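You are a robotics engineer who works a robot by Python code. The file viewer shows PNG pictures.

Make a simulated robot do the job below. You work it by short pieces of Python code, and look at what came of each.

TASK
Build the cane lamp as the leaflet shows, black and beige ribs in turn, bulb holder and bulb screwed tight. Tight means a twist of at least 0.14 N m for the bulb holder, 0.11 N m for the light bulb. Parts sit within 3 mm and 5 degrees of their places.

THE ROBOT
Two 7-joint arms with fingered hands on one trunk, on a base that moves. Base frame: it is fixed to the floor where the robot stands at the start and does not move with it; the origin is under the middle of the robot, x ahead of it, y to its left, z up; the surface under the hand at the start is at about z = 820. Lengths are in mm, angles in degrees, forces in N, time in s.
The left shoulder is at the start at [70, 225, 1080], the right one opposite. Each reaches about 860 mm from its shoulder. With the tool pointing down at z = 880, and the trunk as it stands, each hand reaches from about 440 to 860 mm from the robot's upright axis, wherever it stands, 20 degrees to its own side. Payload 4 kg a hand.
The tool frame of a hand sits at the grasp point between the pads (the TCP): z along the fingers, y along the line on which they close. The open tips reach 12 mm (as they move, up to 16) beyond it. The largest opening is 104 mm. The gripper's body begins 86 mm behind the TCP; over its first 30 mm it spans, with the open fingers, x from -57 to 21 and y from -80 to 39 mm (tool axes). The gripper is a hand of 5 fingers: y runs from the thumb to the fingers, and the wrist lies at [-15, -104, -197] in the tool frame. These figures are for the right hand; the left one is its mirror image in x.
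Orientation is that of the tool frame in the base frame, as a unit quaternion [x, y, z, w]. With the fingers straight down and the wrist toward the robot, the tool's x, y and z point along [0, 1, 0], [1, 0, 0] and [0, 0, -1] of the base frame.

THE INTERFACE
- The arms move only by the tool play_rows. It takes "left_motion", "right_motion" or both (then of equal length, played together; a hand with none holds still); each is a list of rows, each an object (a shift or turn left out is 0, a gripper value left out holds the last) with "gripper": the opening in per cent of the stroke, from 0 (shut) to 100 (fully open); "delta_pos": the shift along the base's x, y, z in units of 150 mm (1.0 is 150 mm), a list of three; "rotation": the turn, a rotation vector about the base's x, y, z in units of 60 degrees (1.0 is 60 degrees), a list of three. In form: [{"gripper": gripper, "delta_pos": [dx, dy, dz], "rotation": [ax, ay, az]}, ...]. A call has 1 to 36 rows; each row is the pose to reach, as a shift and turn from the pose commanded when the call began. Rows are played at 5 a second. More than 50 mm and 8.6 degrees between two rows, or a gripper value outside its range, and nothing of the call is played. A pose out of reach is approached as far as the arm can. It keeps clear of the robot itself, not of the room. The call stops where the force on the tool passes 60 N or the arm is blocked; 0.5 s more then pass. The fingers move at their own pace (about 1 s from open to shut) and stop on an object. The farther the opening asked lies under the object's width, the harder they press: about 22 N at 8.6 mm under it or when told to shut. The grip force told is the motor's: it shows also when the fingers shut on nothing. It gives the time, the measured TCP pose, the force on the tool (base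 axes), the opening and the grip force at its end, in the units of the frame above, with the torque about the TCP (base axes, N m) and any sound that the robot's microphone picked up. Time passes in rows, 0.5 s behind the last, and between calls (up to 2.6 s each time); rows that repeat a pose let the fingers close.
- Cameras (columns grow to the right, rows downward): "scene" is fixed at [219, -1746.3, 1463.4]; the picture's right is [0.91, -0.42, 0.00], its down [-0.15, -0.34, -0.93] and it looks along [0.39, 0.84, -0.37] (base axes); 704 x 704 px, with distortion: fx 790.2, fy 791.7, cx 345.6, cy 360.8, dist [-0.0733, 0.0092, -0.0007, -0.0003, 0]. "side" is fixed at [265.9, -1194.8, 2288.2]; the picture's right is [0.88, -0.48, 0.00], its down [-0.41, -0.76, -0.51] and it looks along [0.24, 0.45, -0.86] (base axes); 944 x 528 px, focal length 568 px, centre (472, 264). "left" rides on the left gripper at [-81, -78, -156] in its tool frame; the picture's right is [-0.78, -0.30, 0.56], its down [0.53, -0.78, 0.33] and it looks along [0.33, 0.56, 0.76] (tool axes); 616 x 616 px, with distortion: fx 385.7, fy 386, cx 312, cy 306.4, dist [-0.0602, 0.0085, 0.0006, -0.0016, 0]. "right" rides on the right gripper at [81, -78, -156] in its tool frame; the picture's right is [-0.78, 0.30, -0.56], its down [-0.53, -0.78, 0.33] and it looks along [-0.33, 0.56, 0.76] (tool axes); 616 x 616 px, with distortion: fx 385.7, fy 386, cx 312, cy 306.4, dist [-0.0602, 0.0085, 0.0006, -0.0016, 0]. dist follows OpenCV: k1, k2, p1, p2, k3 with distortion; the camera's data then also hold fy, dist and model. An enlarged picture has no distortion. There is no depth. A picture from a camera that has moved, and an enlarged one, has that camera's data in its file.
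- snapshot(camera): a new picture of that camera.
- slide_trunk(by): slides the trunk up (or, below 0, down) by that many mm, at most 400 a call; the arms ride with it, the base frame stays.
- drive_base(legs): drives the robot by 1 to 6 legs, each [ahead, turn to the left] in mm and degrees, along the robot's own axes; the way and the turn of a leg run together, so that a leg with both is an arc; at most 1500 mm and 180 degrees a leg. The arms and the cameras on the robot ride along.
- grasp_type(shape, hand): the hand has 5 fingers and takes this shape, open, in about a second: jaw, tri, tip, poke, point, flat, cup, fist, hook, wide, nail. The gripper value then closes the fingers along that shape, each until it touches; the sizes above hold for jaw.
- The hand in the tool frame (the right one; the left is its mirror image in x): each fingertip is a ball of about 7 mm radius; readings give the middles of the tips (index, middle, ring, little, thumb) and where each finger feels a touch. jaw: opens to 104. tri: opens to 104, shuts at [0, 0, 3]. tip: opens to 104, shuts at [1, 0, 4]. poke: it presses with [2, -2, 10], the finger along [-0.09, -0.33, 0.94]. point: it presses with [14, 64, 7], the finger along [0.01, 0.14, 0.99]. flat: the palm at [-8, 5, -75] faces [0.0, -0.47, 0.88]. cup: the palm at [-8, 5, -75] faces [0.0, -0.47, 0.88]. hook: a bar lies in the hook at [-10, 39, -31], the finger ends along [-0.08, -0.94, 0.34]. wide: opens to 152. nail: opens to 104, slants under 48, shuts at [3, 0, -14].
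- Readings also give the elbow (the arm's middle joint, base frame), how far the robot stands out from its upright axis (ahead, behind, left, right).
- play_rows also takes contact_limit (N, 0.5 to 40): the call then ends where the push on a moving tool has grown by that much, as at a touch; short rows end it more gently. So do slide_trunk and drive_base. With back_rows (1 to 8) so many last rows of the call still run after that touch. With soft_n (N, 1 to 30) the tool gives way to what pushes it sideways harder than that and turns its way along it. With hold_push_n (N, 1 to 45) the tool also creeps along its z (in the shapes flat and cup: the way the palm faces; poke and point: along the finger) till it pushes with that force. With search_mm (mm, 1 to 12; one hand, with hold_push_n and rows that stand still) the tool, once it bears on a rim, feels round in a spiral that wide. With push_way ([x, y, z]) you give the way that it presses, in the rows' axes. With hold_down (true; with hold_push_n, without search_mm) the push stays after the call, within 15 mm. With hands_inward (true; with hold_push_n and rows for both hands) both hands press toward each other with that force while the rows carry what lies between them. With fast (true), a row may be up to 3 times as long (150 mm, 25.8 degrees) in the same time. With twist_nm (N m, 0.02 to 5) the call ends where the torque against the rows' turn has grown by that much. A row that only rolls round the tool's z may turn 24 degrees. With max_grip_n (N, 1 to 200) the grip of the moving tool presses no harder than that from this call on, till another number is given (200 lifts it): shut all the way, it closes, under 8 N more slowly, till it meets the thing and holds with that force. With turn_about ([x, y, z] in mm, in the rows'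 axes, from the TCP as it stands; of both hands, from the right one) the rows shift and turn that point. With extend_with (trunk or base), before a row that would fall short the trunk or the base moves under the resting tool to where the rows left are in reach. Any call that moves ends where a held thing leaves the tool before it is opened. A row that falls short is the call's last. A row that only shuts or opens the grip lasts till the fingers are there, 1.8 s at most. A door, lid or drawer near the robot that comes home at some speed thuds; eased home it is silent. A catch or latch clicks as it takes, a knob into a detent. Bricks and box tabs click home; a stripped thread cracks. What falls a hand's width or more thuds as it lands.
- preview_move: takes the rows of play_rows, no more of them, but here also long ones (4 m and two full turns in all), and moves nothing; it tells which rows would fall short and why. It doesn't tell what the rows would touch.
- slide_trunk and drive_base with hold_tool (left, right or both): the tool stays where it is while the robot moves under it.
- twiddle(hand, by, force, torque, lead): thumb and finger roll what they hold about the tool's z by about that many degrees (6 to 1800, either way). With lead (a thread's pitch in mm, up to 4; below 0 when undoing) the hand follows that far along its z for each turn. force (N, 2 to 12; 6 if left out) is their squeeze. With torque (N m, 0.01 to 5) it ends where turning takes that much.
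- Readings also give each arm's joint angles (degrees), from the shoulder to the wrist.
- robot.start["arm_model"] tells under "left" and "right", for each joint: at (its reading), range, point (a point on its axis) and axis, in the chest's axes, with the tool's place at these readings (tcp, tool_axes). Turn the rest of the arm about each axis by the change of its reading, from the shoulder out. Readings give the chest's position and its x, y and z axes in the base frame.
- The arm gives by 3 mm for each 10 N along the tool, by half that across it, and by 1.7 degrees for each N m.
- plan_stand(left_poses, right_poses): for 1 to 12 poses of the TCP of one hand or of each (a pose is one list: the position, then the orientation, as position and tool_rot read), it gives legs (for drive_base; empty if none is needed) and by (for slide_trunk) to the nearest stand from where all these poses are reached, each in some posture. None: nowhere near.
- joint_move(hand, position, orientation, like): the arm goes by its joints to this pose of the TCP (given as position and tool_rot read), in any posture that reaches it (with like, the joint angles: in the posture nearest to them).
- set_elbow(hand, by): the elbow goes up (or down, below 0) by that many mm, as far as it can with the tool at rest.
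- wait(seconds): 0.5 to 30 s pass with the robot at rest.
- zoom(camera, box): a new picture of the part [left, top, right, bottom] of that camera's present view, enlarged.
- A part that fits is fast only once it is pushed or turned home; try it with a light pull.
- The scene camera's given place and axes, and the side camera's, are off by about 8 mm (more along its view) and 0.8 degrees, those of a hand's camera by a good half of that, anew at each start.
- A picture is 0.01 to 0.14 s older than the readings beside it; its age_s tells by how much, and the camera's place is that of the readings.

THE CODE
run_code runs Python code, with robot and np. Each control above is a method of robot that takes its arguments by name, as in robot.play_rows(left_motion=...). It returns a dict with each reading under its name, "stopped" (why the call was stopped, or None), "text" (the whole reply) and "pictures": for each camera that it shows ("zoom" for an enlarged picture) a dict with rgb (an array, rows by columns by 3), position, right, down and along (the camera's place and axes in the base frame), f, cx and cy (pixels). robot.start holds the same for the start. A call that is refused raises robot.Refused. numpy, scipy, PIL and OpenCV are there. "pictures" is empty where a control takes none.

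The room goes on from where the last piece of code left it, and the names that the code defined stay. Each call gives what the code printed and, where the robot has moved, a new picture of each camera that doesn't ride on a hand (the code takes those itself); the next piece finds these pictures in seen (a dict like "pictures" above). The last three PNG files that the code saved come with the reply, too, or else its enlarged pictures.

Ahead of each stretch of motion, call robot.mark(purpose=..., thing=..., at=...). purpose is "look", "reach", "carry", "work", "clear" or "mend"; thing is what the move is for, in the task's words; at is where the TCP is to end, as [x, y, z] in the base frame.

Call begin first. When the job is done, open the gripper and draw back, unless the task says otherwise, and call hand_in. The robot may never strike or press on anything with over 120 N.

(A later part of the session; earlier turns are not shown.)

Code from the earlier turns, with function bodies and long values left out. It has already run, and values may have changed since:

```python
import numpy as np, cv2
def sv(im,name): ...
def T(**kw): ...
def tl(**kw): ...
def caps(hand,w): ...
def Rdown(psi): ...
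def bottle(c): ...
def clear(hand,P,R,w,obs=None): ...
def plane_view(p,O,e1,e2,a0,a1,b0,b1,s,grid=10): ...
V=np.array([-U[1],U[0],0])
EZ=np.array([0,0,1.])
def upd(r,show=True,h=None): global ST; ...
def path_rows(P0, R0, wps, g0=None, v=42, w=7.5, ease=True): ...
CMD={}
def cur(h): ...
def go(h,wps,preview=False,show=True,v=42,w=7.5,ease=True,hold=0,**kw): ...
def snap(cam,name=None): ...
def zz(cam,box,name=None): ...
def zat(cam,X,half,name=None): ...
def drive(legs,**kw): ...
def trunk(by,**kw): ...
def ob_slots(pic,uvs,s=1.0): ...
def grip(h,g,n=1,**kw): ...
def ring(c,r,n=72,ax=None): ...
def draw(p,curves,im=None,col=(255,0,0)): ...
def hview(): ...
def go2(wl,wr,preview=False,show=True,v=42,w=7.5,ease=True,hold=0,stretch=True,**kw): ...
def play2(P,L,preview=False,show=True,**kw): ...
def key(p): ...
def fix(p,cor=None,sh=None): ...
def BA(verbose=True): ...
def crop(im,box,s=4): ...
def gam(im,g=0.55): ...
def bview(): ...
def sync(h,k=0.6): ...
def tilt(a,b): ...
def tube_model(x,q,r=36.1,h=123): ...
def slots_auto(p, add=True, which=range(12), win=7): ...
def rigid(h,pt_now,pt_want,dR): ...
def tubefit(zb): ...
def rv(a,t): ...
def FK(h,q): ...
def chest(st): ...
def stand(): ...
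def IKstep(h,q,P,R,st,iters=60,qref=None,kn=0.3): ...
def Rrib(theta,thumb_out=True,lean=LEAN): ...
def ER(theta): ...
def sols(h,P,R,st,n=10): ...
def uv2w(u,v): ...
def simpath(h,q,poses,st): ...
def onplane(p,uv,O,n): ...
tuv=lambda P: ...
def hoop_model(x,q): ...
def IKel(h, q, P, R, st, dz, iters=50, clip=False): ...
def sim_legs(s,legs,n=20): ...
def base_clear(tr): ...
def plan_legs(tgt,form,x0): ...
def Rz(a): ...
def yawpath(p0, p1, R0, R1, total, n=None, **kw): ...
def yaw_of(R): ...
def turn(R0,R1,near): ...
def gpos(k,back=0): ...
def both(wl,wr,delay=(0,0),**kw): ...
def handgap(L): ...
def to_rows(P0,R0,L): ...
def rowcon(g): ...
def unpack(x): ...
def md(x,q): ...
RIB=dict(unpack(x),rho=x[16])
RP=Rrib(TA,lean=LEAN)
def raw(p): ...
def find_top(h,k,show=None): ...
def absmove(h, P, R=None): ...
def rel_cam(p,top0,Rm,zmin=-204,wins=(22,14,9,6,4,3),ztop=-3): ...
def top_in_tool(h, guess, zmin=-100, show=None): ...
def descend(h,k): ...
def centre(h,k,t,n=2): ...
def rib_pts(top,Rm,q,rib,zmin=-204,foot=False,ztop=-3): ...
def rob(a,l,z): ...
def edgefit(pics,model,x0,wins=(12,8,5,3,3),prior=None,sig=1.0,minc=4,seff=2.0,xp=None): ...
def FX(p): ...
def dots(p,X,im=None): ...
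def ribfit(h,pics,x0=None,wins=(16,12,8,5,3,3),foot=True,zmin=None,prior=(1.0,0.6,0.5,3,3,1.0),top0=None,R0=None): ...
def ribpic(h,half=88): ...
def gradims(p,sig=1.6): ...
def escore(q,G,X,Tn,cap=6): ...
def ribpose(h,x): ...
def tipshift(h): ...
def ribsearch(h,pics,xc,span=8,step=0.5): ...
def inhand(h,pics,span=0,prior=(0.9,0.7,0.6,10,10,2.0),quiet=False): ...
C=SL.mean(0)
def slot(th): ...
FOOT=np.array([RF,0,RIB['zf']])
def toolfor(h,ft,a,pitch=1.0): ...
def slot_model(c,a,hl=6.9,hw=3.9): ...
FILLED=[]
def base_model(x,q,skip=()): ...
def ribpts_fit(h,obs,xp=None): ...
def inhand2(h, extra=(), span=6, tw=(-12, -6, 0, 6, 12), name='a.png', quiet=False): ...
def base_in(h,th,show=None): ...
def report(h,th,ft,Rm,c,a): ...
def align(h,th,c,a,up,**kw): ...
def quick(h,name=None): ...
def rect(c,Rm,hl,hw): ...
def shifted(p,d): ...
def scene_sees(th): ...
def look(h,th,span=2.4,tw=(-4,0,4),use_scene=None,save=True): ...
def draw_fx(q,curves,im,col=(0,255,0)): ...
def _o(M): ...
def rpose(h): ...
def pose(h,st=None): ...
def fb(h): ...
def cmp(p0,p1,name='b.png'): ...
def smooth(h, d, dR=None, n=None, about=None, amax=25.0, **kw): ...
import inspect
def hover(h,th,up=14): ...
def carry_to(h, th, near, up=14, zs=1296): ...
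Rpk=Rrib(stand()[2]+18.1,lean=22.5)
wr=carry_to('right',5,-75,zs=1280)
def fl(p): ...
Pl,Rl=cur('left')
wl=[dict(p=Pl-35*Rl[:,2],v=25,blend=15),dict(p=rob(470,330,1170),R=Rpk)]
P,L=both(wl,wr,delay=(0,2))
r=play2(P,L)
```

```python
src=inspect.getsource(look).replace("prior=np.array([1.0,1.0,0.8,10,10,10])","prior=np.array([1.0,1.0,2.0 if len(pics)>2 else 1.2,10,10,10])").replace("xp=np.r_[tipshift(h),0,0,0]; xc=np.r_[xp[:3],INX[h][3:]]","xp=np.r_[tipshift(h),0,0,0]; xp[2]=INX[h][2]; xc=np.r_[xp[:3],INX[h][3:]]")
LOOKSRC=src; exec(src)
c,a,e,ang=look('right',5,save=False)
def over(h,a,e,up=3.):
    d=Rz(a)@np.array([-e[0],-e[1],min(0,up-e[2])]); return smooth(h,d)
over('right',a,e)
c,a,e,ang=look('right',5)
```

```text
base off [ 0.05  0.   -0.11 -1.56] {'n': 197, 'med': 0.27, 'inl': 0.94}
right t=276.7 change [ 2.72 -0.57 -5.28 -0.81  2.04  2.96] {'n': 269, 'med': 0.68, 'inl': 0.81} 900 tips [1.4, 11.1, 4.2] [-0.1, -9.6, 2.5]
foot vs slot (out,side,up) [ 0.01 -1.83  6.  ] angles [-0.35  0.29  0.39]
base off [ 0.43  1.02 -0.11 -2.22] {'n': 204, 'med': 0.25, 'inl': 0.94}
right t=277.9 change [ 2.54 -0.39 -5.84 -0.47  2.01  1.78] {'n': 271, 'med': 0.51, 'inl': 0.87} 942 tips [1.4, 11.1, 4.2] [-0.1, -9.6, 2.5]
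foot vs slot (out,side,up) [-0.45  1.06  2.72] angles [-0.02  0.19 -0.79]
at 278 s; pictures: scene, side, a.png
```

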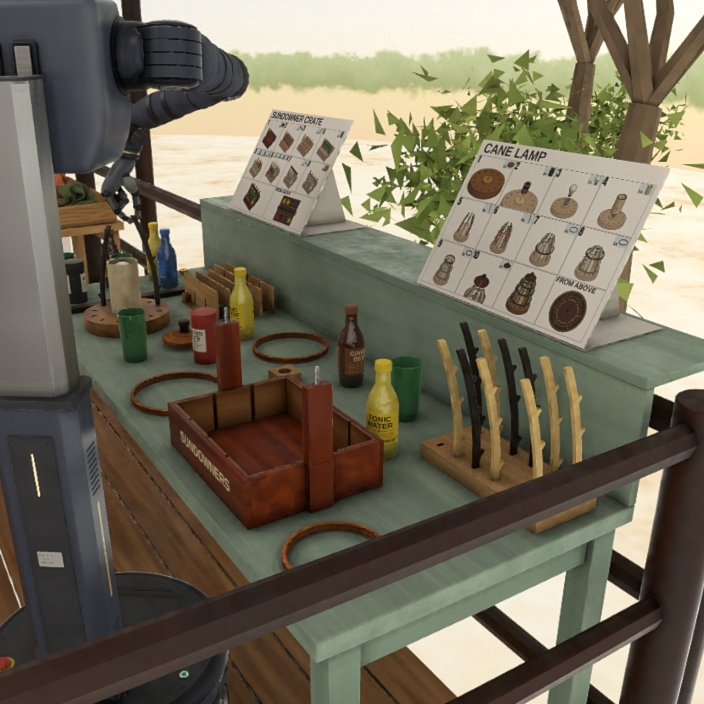

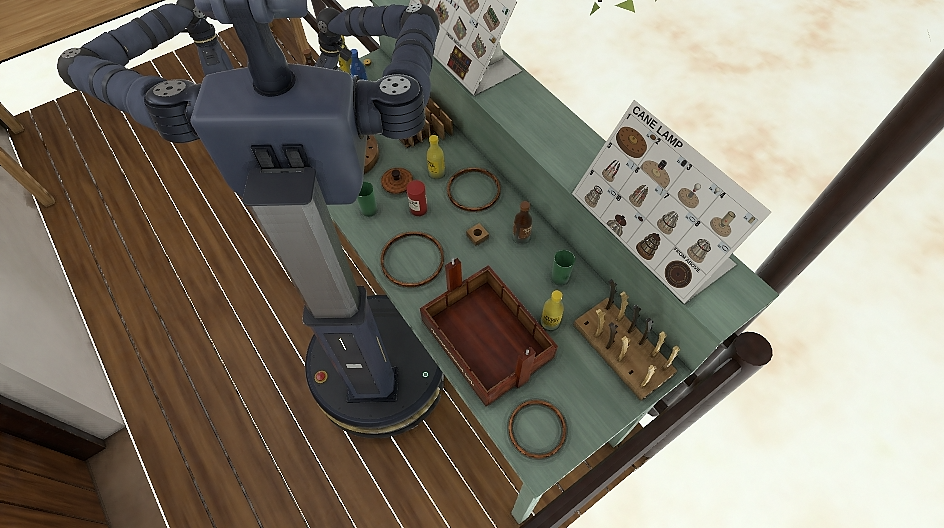

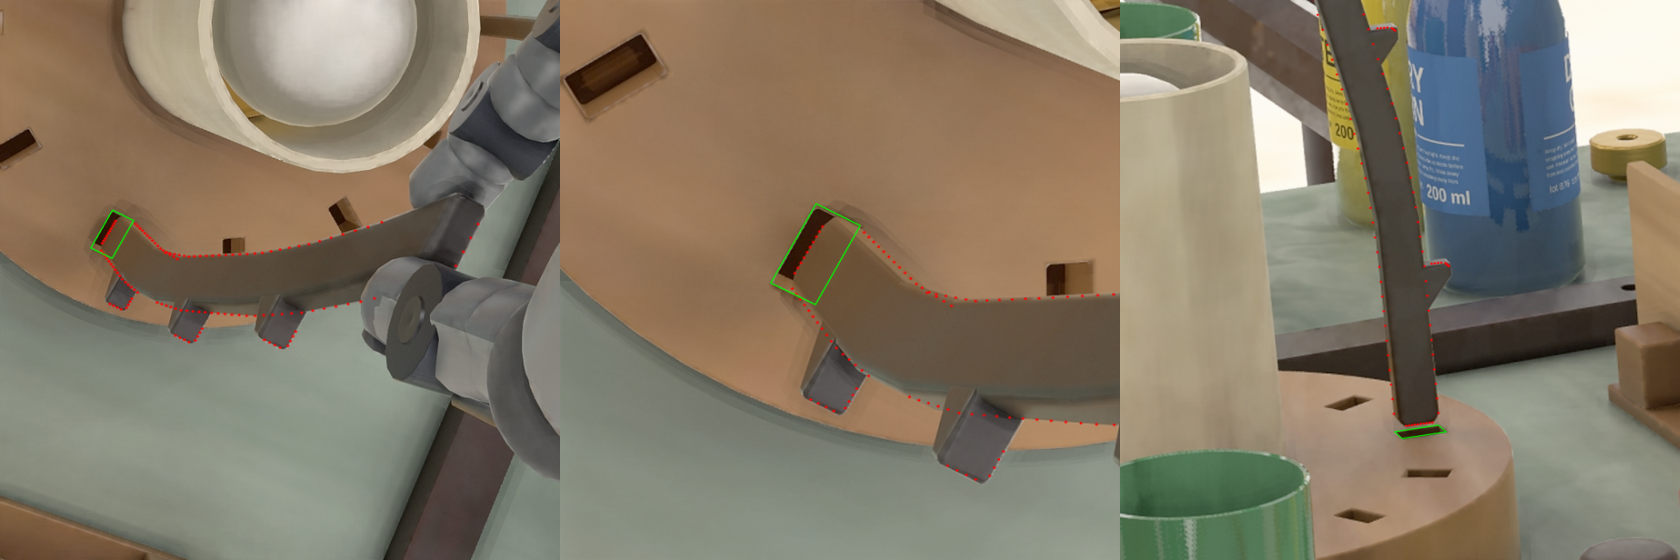

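```python
def insert(h,a,e,k=0.75,lim=4.,extra=3.5):
    P0,R0=cur(h); d=Rz(a)@np.array([-e[0],-e[1],0])*k; up=max(e[2],0.5); tot=e[2]+19.5+extra
    zs=[0.15*up,0.5*up,up+0.2,up+2.5,up+6]; 
    while zs[-1]<tot-5: zs.append(zs[-1]+4)
    zs+=[(zs[-1]+tot)/2,tot]
    L=[(P0+d*min(1,[0.4,0.85,1][min(i,2)])-z*EZ,R0,None) for i,z in enumerate(zs)]
    z0=pose(h)[0][2]
    r=robot.play_rows(**{h+'_motion':to_rows(P0,R0,L)},contact_limit=lim); upd(r,False); CMD.pop(h,None)
    print('stopped:',r['stopped'],'| went down',round(z0-pose(h)[0][2],1),'of',round(e[2]+19.5,1),'force',r[h+'_wrist_force'],'tips',r[h+'_fingertips'][0],r[h+'_fingertips'][4])
    return r
insert('right',a,e)
c,a,e,ang=look('right',5)
```

```text
stopped: stopped in row 6 (right hand): the force on the tool changed by as much as was asked; the commanded pose now lies on the row's line, as far along as the tool got | went down 2.5 of 22.2 force [-0.5, 0.6, 0.3] tips [1.4, 11.1, 4.2] [-0.1, -9.6, 2.5]
base off [-0.59  0.09 -0.08 -0.96] {'n': 204, 'med': 0.25, 'inl': 0.95}
right t=279.6 change [ 1.5   0.23 -3.8  -0.5   0.78  2.45] {'n': 275, 'med': 0.55, 'inl': 0.83} 945 tips [1.4, 11.1, 4.2] [-0.1, -9.6, 2.5]
foot vs slot (out,side,up) [4.83 1.26 1.81] angles [-0.03 -1.   -0.11]
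at 280 s; pictures: scene, side, a.png
```

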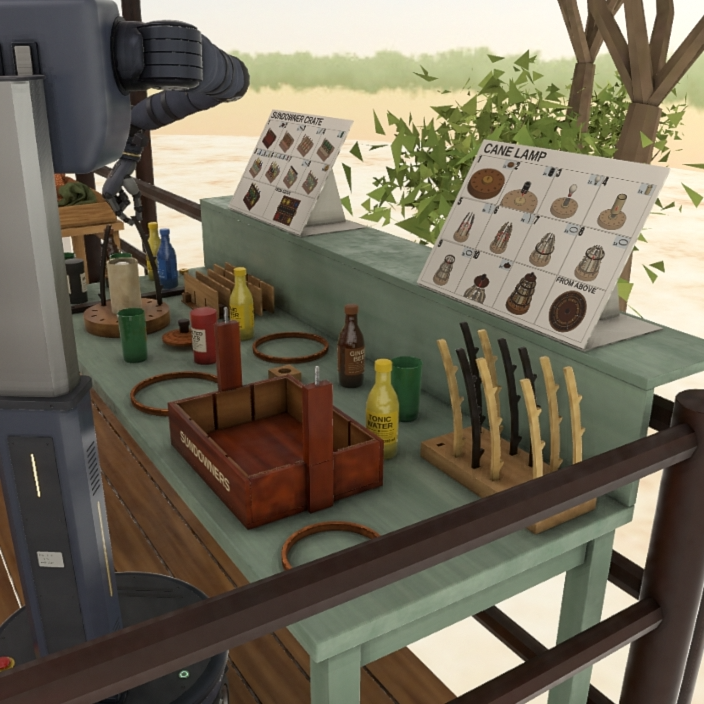

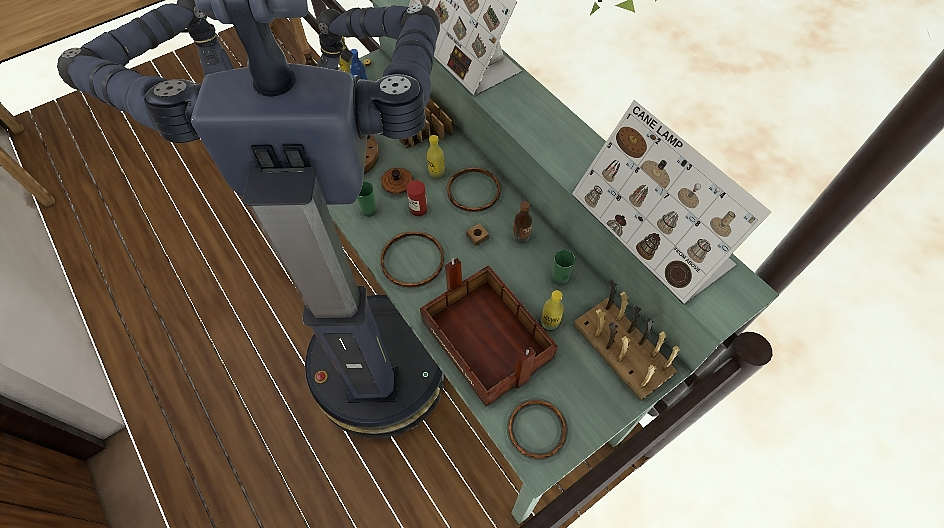

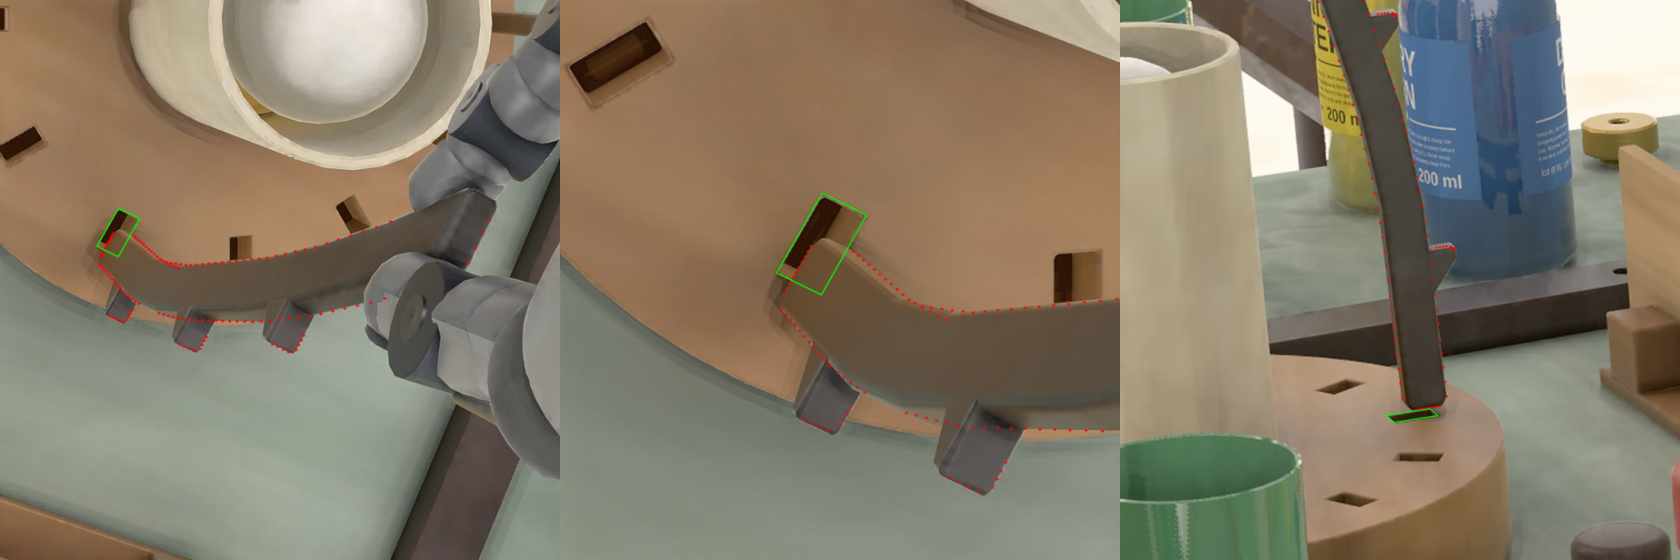

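```python
P,R=pose('right')
robot.mark(purpose='mend',thing='black rib',at=fl(P+[-5,-2,0]))
smooth('right',Rz(a)@np.array([-e[0],-1.4,1.0]))
c,a,e,ang=look('right',5)
```

```text
base off [-0.44 -0.73 -0.01 -1.  ] {'n': 192, 'med': 0.25, 'inl': 0.94}
right t=281.7 change [ 1.42  0.07 -3.44 -0.69  0.66  2.29] {'n': 271, 'med': 0.52, 'inl': 0.83} 901 tips [1.4, 11.1, 4.2] [-0.1, -9.6, 2.5]
foot vs slot (out,side,up) [-0.57 -1.78  3.53] angles [-0.26 -1.1  -0.28]
at 282 s; pictures: scene, side, a.png
```

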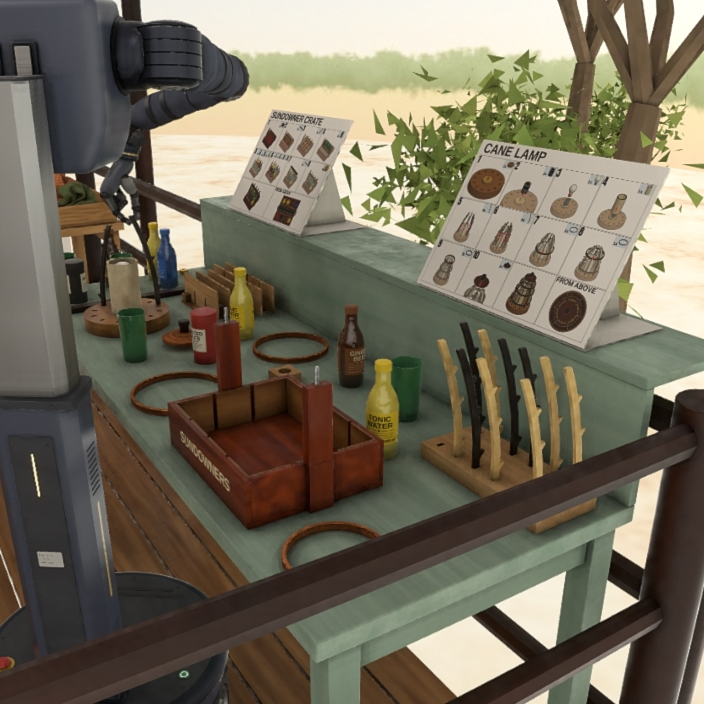

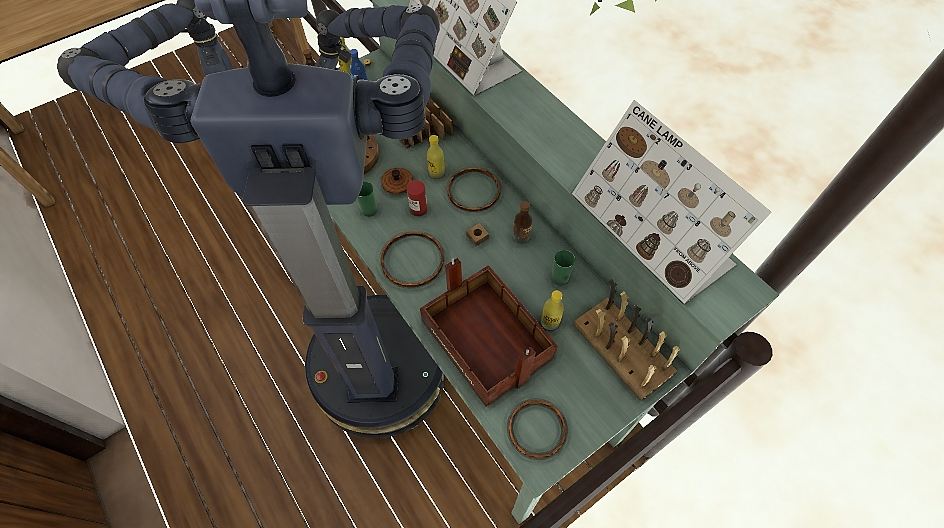

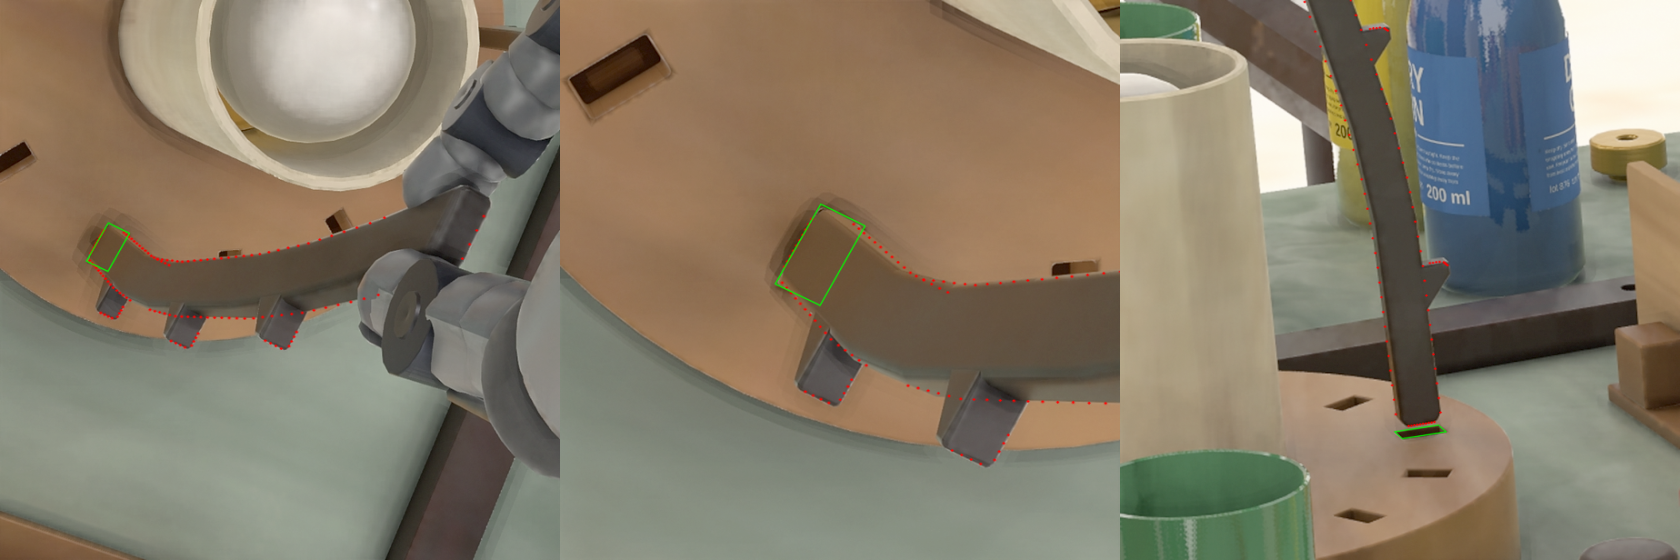

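```python
smooth('right',Rz(a)@np.array([0.3,1.3,-1.5]))
c,a,e,ang=look('right',5)
```

```text
base off [ 0.34  0.23 -0.19 -0.54] {'n': 195, 'med': 0.27, 'inl': 0.92}
right t=282.7 change [ 1.55  0.19 -3.9  -0.73  0.87  2.47] {'n': 273, 'med': 0.58, 'inl': 0.86} 954 tips [1.4, 11.1, 4.2] [-0.1, -9.6, 2.5]
foot vs slot (out,side,up) [-1.69  0.49  1.33] angles [-0.31 -0.9  -0.08]
at 283 s; pictures: scene, side, a.png
```

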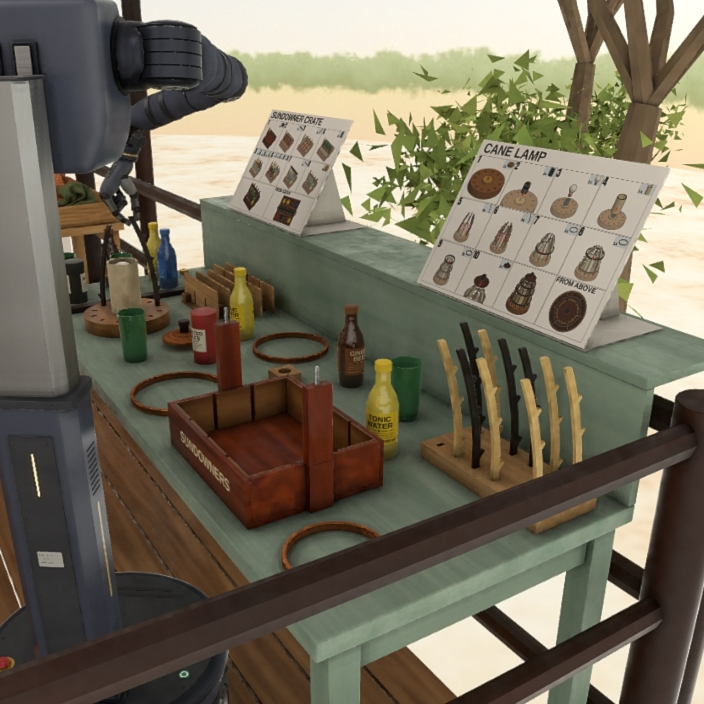

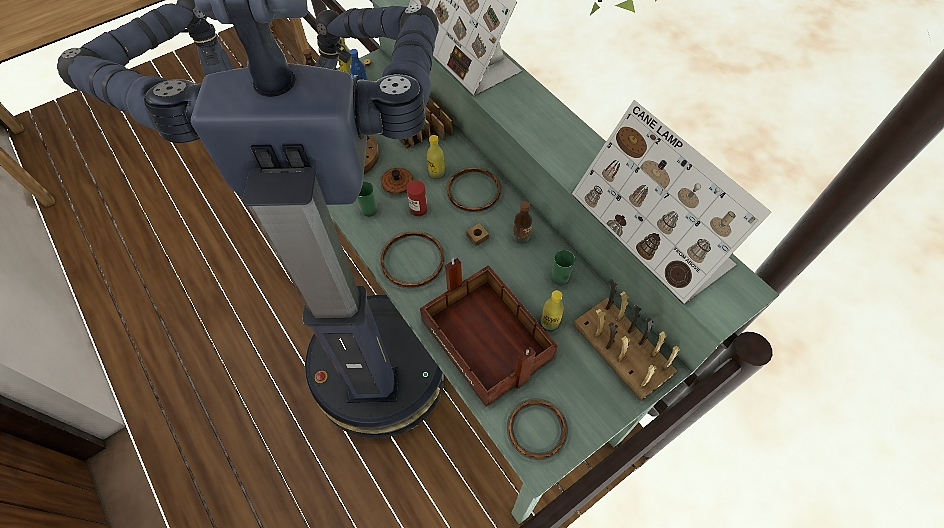

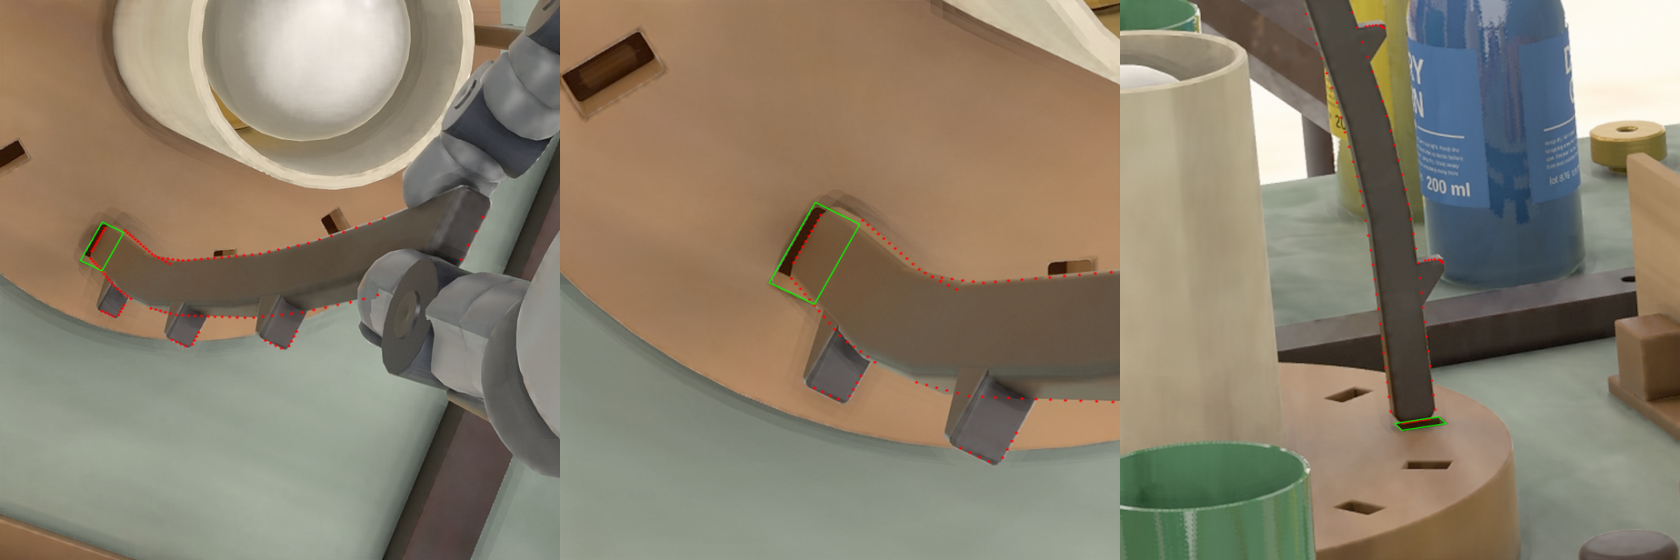

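```python
P,R=pose('right')
robot.mark(purpose='carry',thing='black rib',at=fl(P+[0,0,-21]))
r=smooth('right',Rz(a)@np.array([0.9,-0.4,-5.5]),n=6,contact_limit=3)
print(r['right_wrist_force'])
c,a,e,ang=look('right',5)
```

```text
[0.0, -0.5, 0.1]
base off [-0.68 -0.36 -0.1  -1.81] {'n': 191, 'med': 0.25, 'inl': 0.92}
right t=284.3 change [ 1.29 -0.94 -1.54 -0.01  0.68  0.51] {'n': 272, 'med': 0.5, 'inl': 0.84} 974 tips [1.4, 11.1, 4.2] [0.5, -9.6, 3.2]
foot vs slot (out,side,up) [ 0.29  0.14 -1.24] angles [ 0.43 -1.04 -2.05]
at 284 s; pictures: scene, side, a.png
```

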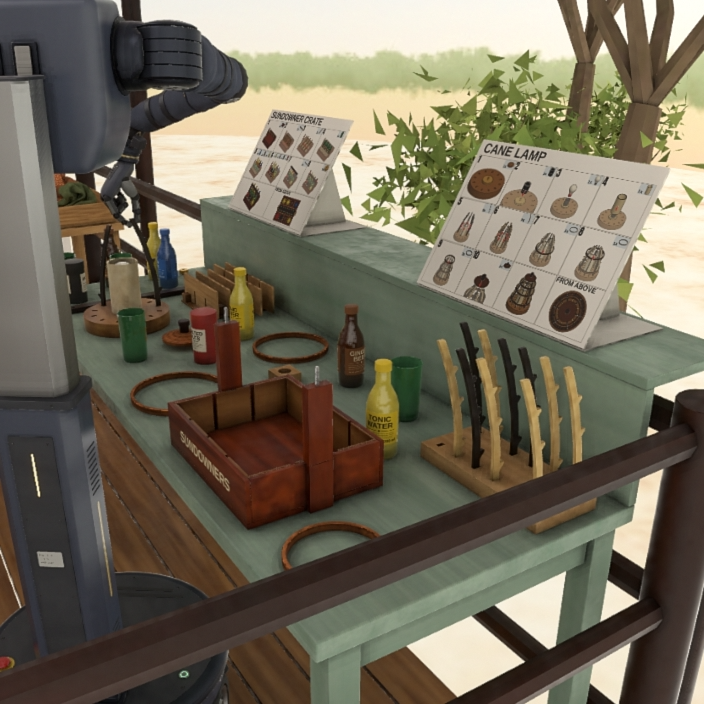

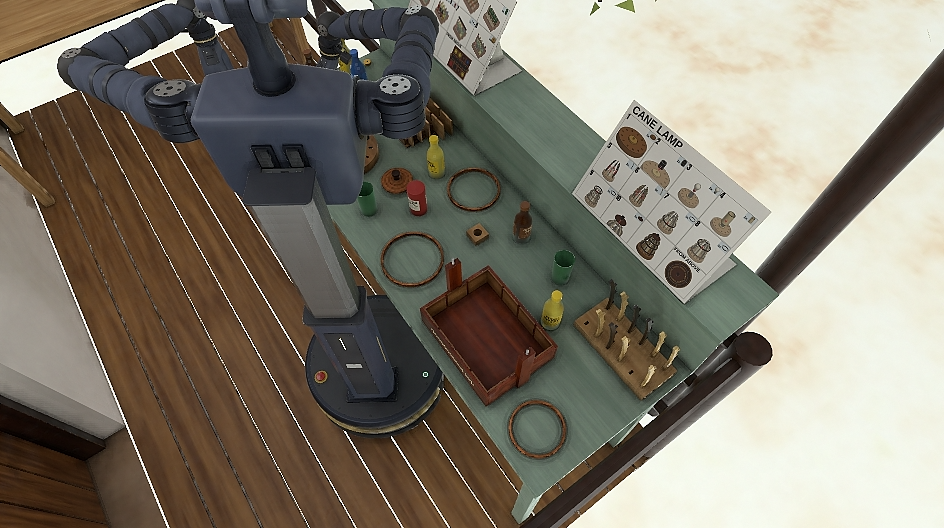

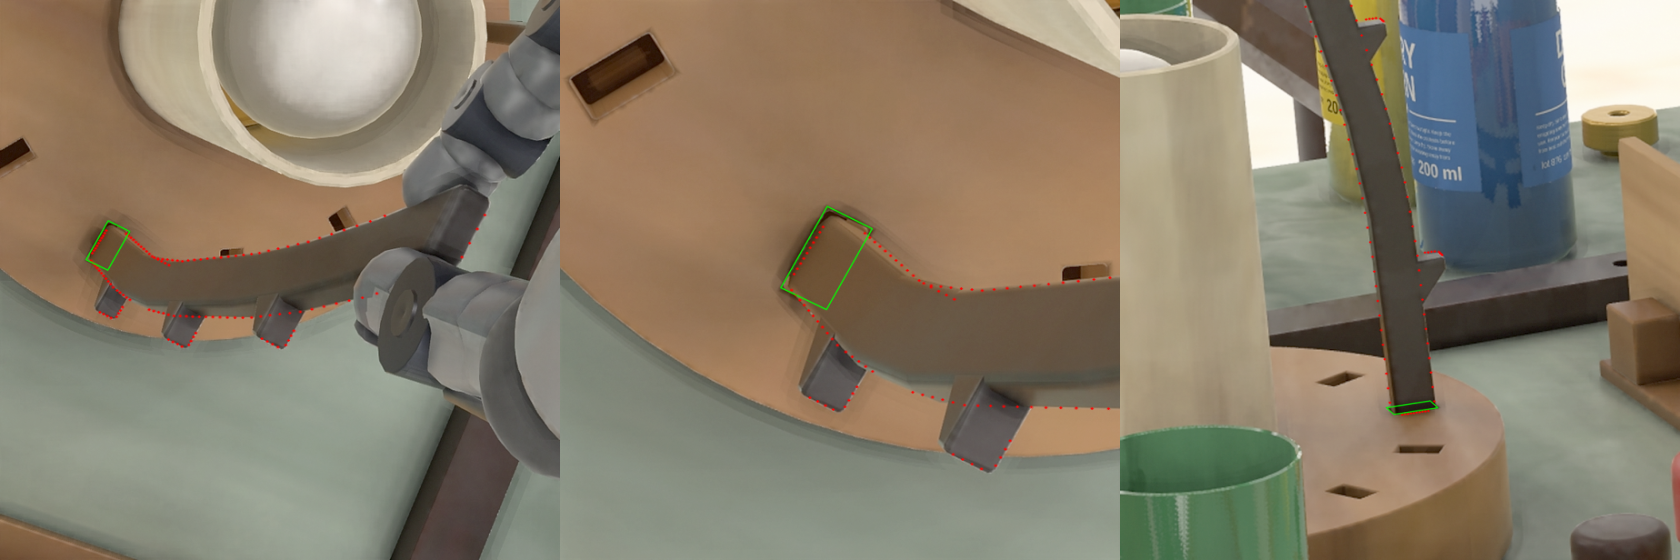

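```python
z0=pose('right')[0][2]
r=smooth('right',[0,0,-21],n=7,contact_limit=4)
print(r['right_wrist_force'],z0-pose('right')[0][2])
c,a,e,ang=look('right',5)
```

```text
[1.2, 0.5, 2.0] 18.83340650332002
base off [-0.21 -0.33  0.01 -0.74] {'n': 183, 'med': 0.48, 'inl': 0.93}
right t=286.1 change [ 0.26 -0.39  1.12  1.    0.61 -2.02] {'n': 256, 'med': 0.53, 'inl': 0.82} 847 tips [0.5, 7.7, 2.6] [1.6, -7.5, 1.6]
foot vs slot (out,side,up) [  0.83   2.33 -18.25] angles [ 1.54 -1.33 -4.52]
at 286 s; pictures: scene, side, a.png
```

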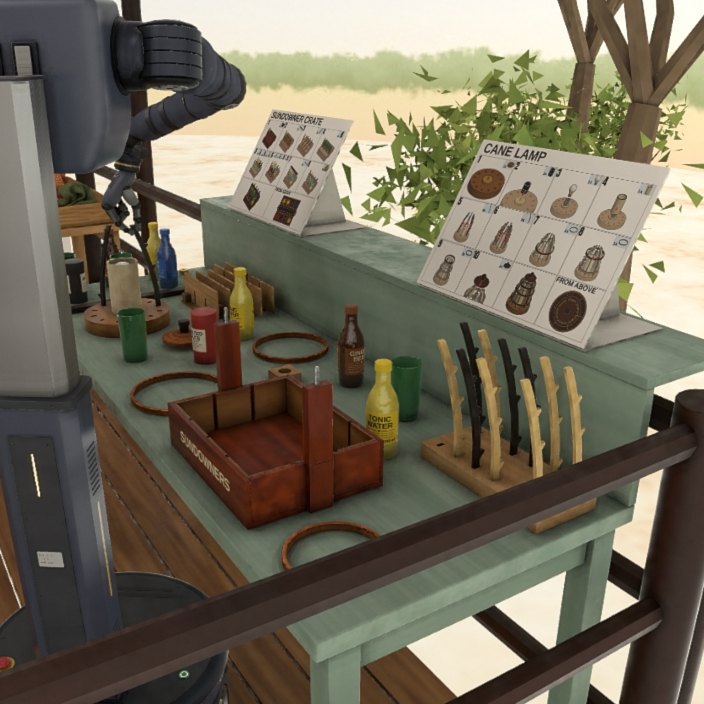

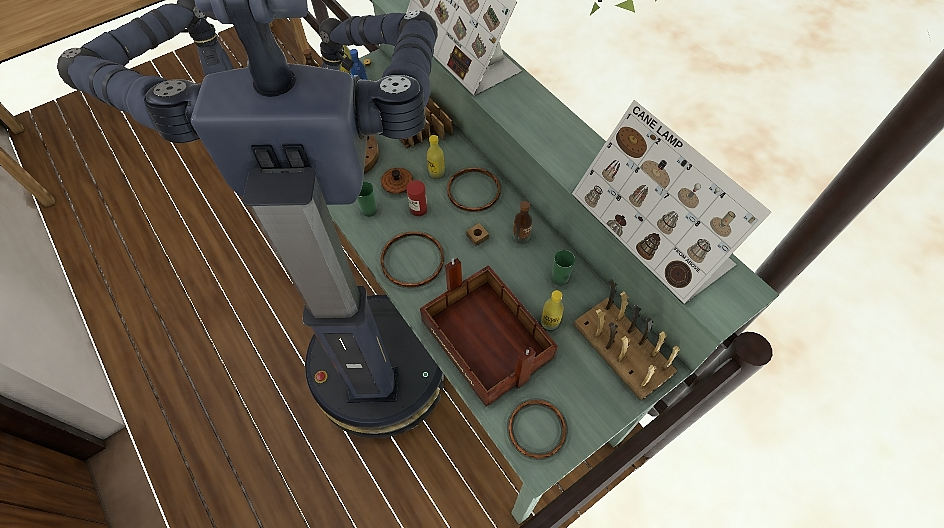

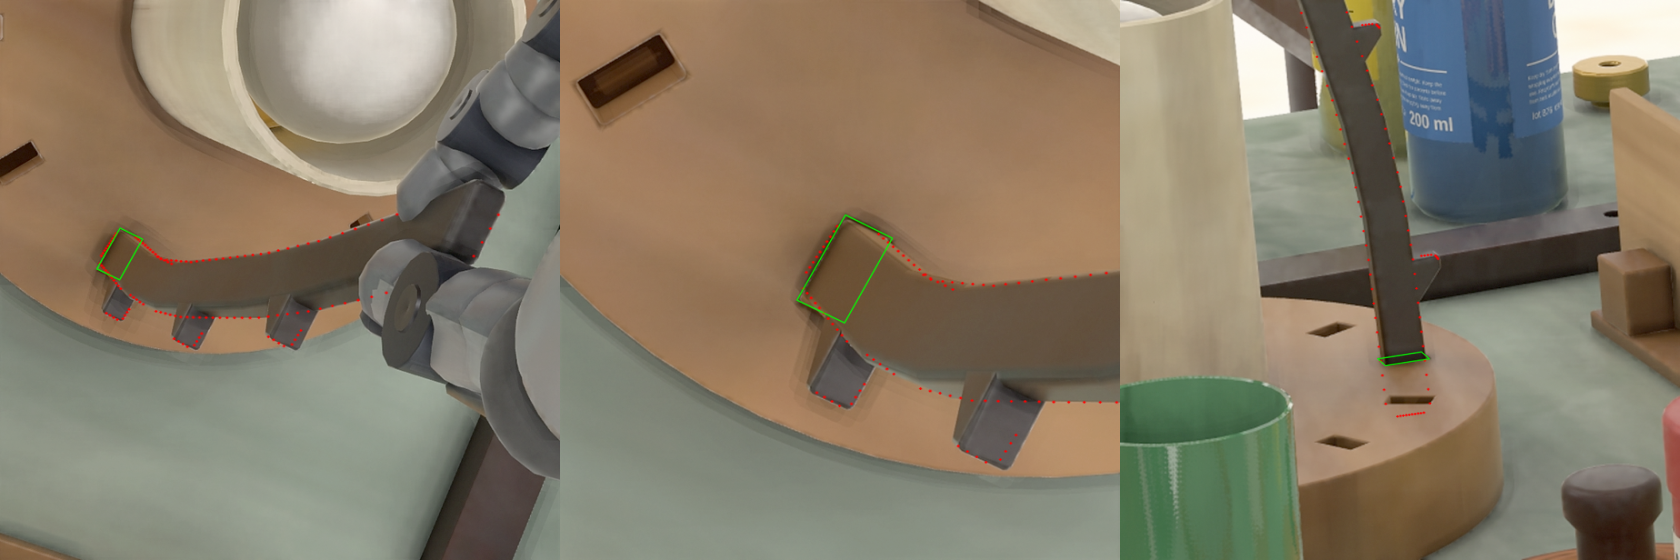

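```python
FILLED.append(5)
SR=(306.8,-714.7,-10.9)
def at_rack(P,R,s=SR):
    # a pose meant for the rack stand, as it lies at the present stand
    n=stand(); dR=Rz(n[2]-s[2]); return np.array([n[0],n[1],0])+dR@(np.array(P)-[s[0],s[1],0]),dR@R
def leave(h,Pt,Rt,near):
    P0,R0=cur(h); P1=P0-38*R0[:,2]; tot=turn(R0,Rt,near)
    return [dict(p=P1,R=R0,v=25,blend=12)]+yawpath(P1,Pt,R0,Rt,tot)
Plt,Rlt=at_rack(gpos('B0',70),RP); Prt,Rrt=at_rack(gpos('B3',70)-130*np.array([V[0],V[1],0]),RP)
print(Plt,Prt)
robot.mark(purpose='clear',thing='black rib',at=fl(Prt))
r=robot.play_rows(right_motion=[{'gripper':25}]); upd(r,False); print(r['right_grip_width'],r['right_wrist_force'],r['right_position'])
CMD.pop('right',None)
wr=leave('right',Prt,Rrt,75); wl=[dict(p=Plt,R=Rlt)]
P,L=both(wl,wr,delay=(5,0)); print(handgap(L)); play2(P,L,preview=True)
def barbs_scene(th):
    c,a=slot(th); top0=c+[0,0,-19.5]-Rz(a)@FOOT; p=zat('scene',c+[0,0,100]-Rz(a)@[15,0,0],125)
    def ps(x):
        Rm=Rz(a)@tilt(x[1],x[2]); pv=c+[0,0,-10]; return pv+Rm@Rz(a).T@(top0-pv)+[0,0,x[0]]+x[3]*np.array([0.91,-0.42,0]),Rm
    md=lambda x,q:rib_pts(*ps(x),q,RIB,zmin=RIB['zf']+24)
    x,inf=edgefit([p],md,np.zeros(4),wins=(12,8,5,4,3),prior=np.array([5,1.,1.,1.]),minc=2)
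    print(th,'rise, tilts, shift',x,inf); return dots(p,md(x,FX(p))[0],gam(p['rgb'],0.7))
sv(np.hstack([barbs_scene(5),barbs_scene(125)]),'a.png')
```

```text
[ 514.1   212.52 1110.07] [ 771.91  170.09 1110.15]
28.6 [0.3, -0.2, -0.2] [547.0, 156.3, 1051.2]
141
14 rows; every row is in reach
left fingertips at the last pose, as now bent (base frame): [[510.0, 197.0, 1102.0], [520.0, 198.0, 1158.0], [536.0, 195.0, 1166.0], [546.0, 192.0, 1173.0], [516.0, 234.0, 1118.0]]
right fingertips at the last pose, as now bent (base frame): [[770.0, 153.0, 1099.0], [761.0, 156.0, 1156.0], [745.0, 159.0, 1166.0], [733.0, 159.0, 1170.0], [775.0, 190.0, 1116.0]]
5 rise, tilts, shift [10.12 -0.46 -0.45 -1.53] {'n': 42, 'med': 0.95, 'inl': 0.71}
125 rise, tilts, shift [ 3.43 -0.17  1.24  0.23] {'n': 49, 'med': 1.14, 'inl': 0.63}
at 288 s; pictures: scene, side, a.png
```

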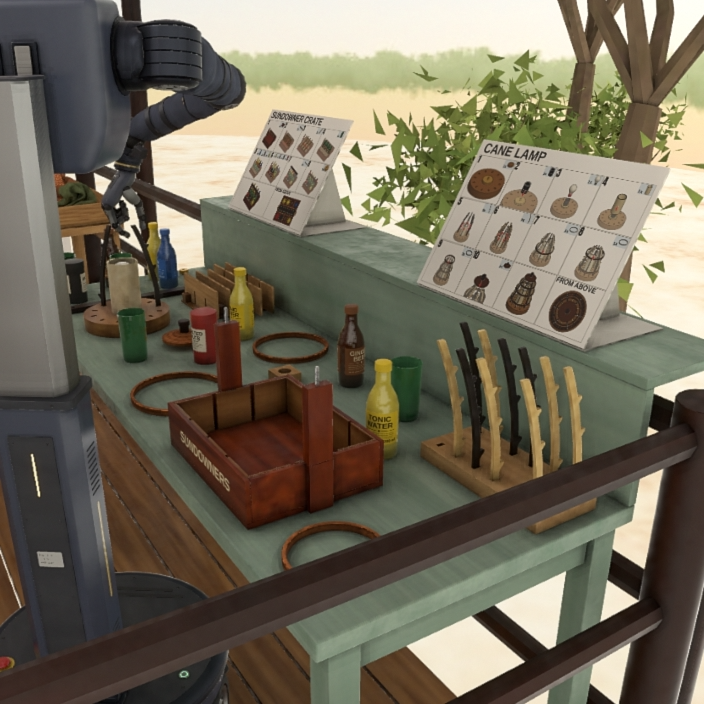

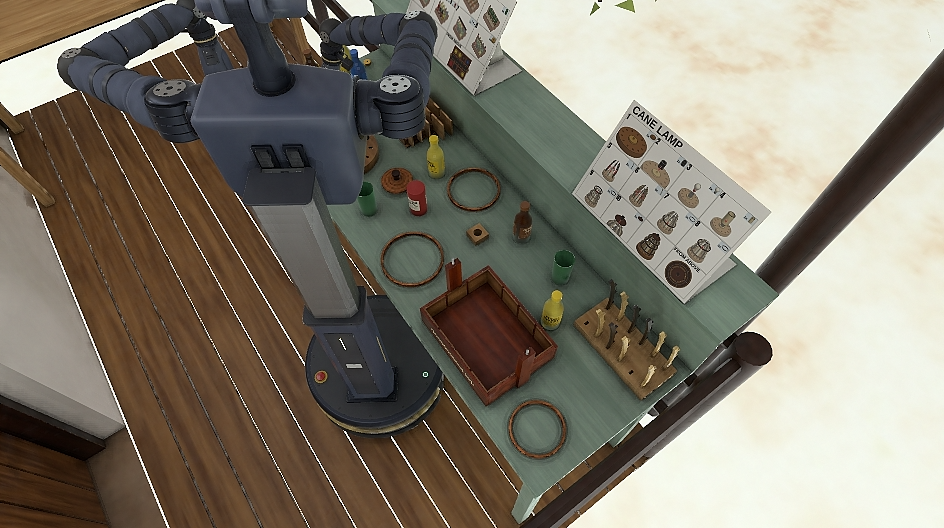

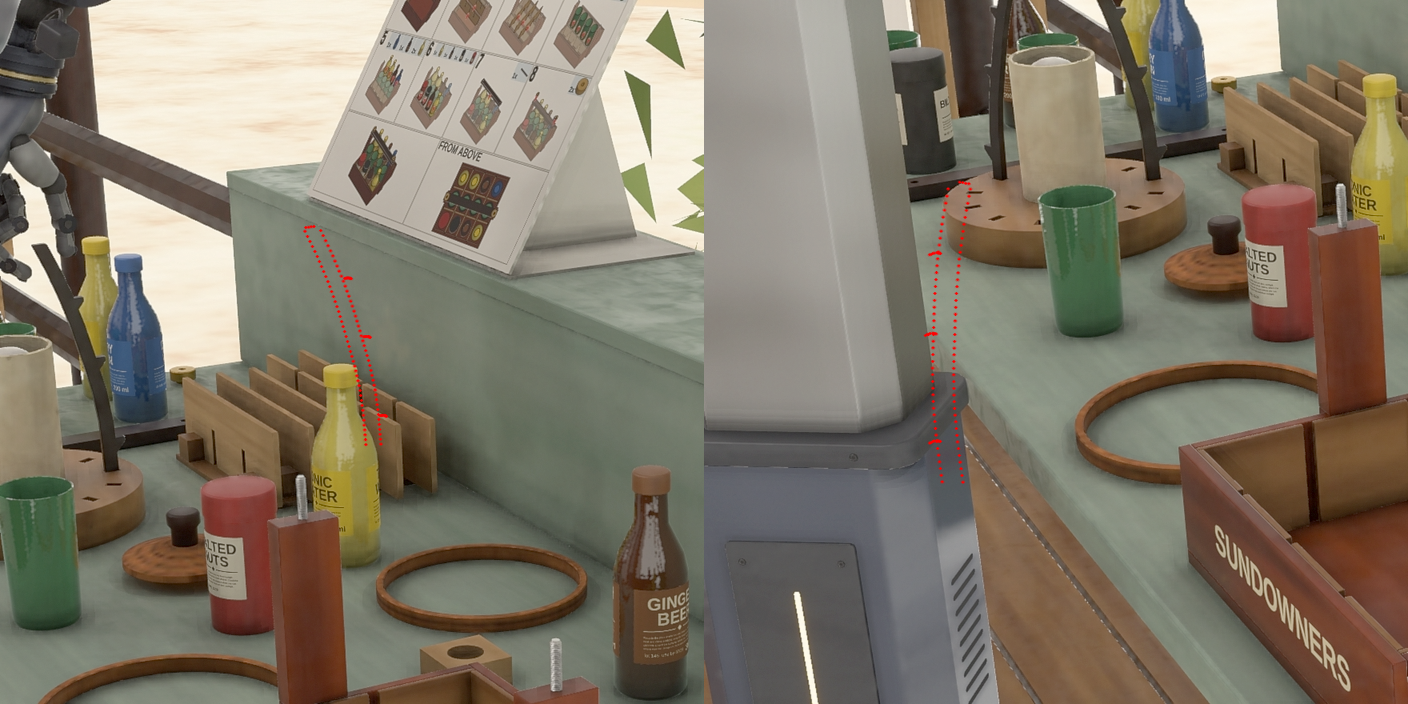

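```python
STR_=(306.8,-714.7,-10.9)
def at_rack(P,R,s=STR_):
    n=stand(); dR=Rz(n[2]-s[2]); return np.array([n[0],n[1],0])+dR@(np.array(P)-[s[0],s[1],0]),dR@R
SR=float(np.linalg.norm(np.array([463.52,219.44])-C[:2])); print(SR,C,slot(65),slot(155))
sv(np.hstack([barbs_scene(5),barbs_scene(125)]),'a.png')
used=set()
for k,v in list(globals().items()):
    if inspect.isfunction(v):
        def names(co):
            s=set(co.co_names)
            for c_ in co.co_consts:
                if inspect.iscode(c_): s|=names(c_)
            return s
        used|={n for n in names(v.__code__) if n in globals() and not callable(globals()[n]) and not inspect.ismodule(globals()[n])}
print(sorted(used))
```

```text
80.37617620015052 [509.58 153.57 853.95] (array([543.6 , 226.39, 853.95]), np.float64(64.9583566574532)) (array([436.76, 187.59, 853.95]), np.float64(154.95835665745318))
5 rise, tilts, shift [-0.47 -0.03  0.76  0.21] {'n': 113, 'med': 0.25, 'inl': 0.98}
125 rise, tilts, shift [ 0.09  0.93  0.2  -0.08] {'n': 113, 'med': 0.5, 'inl': 0.96}
['BOX', 'BR', 'C', 'CAMS', 'CMD', 'COR', 'DEP', 'EXTRA', 'EZ', 'FILLED', 'FOOT', 'INH', 'INH0', 'INX', 'KNOWN', 'LOG', 'MOD', 'MOUNT', 'OB', 'OBS', 'P', 'PT', 'R', 'RF', 'RIB', 'RP', 'RZ', 'SA0', 'SHOT', 'SL', 'SR', 'ST', 'TA', 'TZ', 'U', 'V', 'WANT', 'Z', '_PC', 'rng', 'robot', 'x']
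at 288 s; pictures: a.png
```

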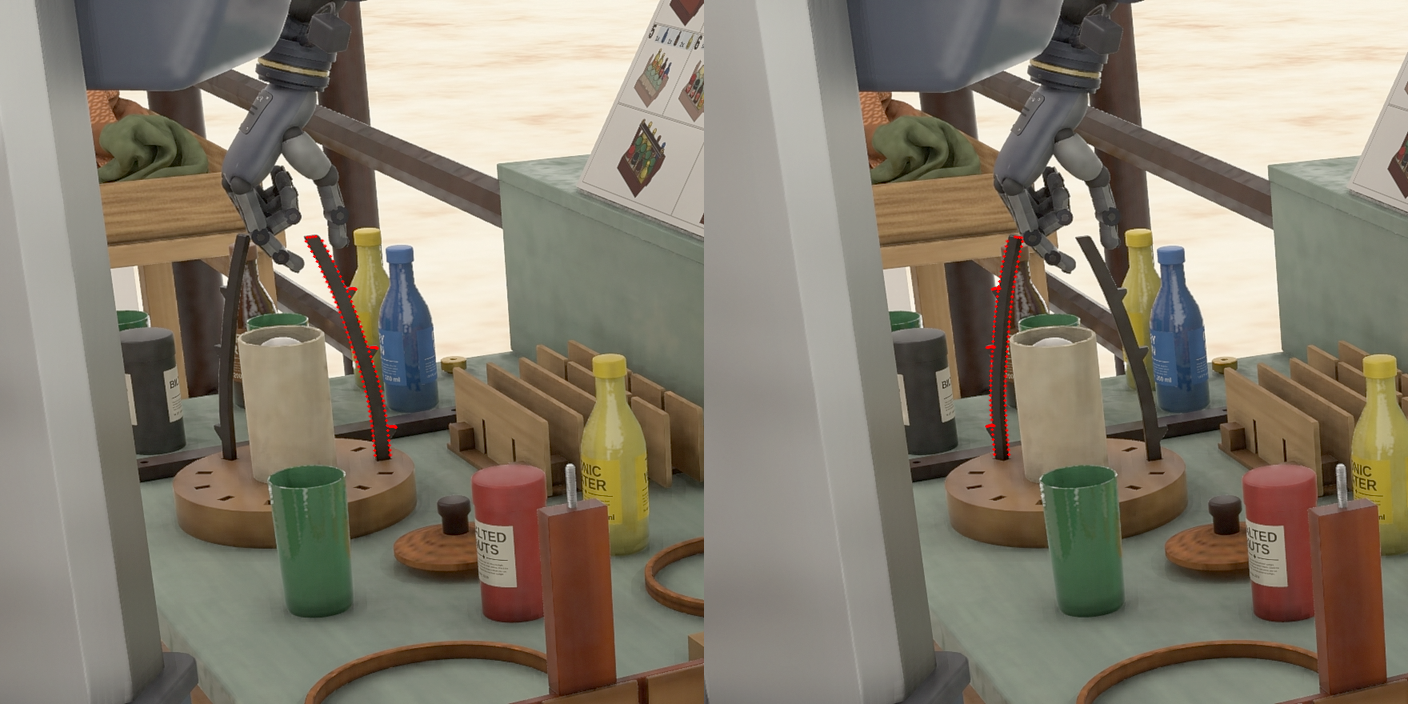

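```python
P,L=both(wl,wr,delay=(5,0)); r=play2(P,L)
if not r['stopped']:
    stR=(*STR_,1440)
    legs=plan_legs(stR,lambda x,d:[[x[1],x[0]],[60,d-x[0]]],[44,-450])
```

```text
time: 290.9 | left_position: [514.9, 213.7, 1112.8] | left_tool_rot: [0.978, -0.078, 0.017, -0.193] | left_wrist_force: [-0.1, -0.7, 0.2] | left_moment: [-0.03, -0.01, 0.0] | left_grip_width: 23.1 | left_grasp_force: 0.0 | left_joint angles: [76.0, 15.0, -87.0, 68.7, 91.5, -89.0, -108.7] | right_position: [771.7, 170.3, 1110.1] | right_tool_rot: [0.977, -0.078, 0.016, -0.198] | right_wrist_force: [-0.2, -0.8, 0.3] | right_moment: [0.0, -0.02, -0.01] | right_grip_width: 28.6 | right_grasp_force: 0.0 | right_joint angles: [84.9, 18.7, -104.5, 51.7, -80.3, 88.1, 14.1] | left joints allow a turn about the tool's z of: [90.0, -230.0] | right joints allow a turn about the tool's z of: [140.0, -140.0] | robot x, y, heading: [313.5, -309.5, 62.6]
[[-455.5, 44.4], [60.0, -117.9]] err [-0. -0.] clear (57, 64)
at 291 s; pictures: scene, side
```

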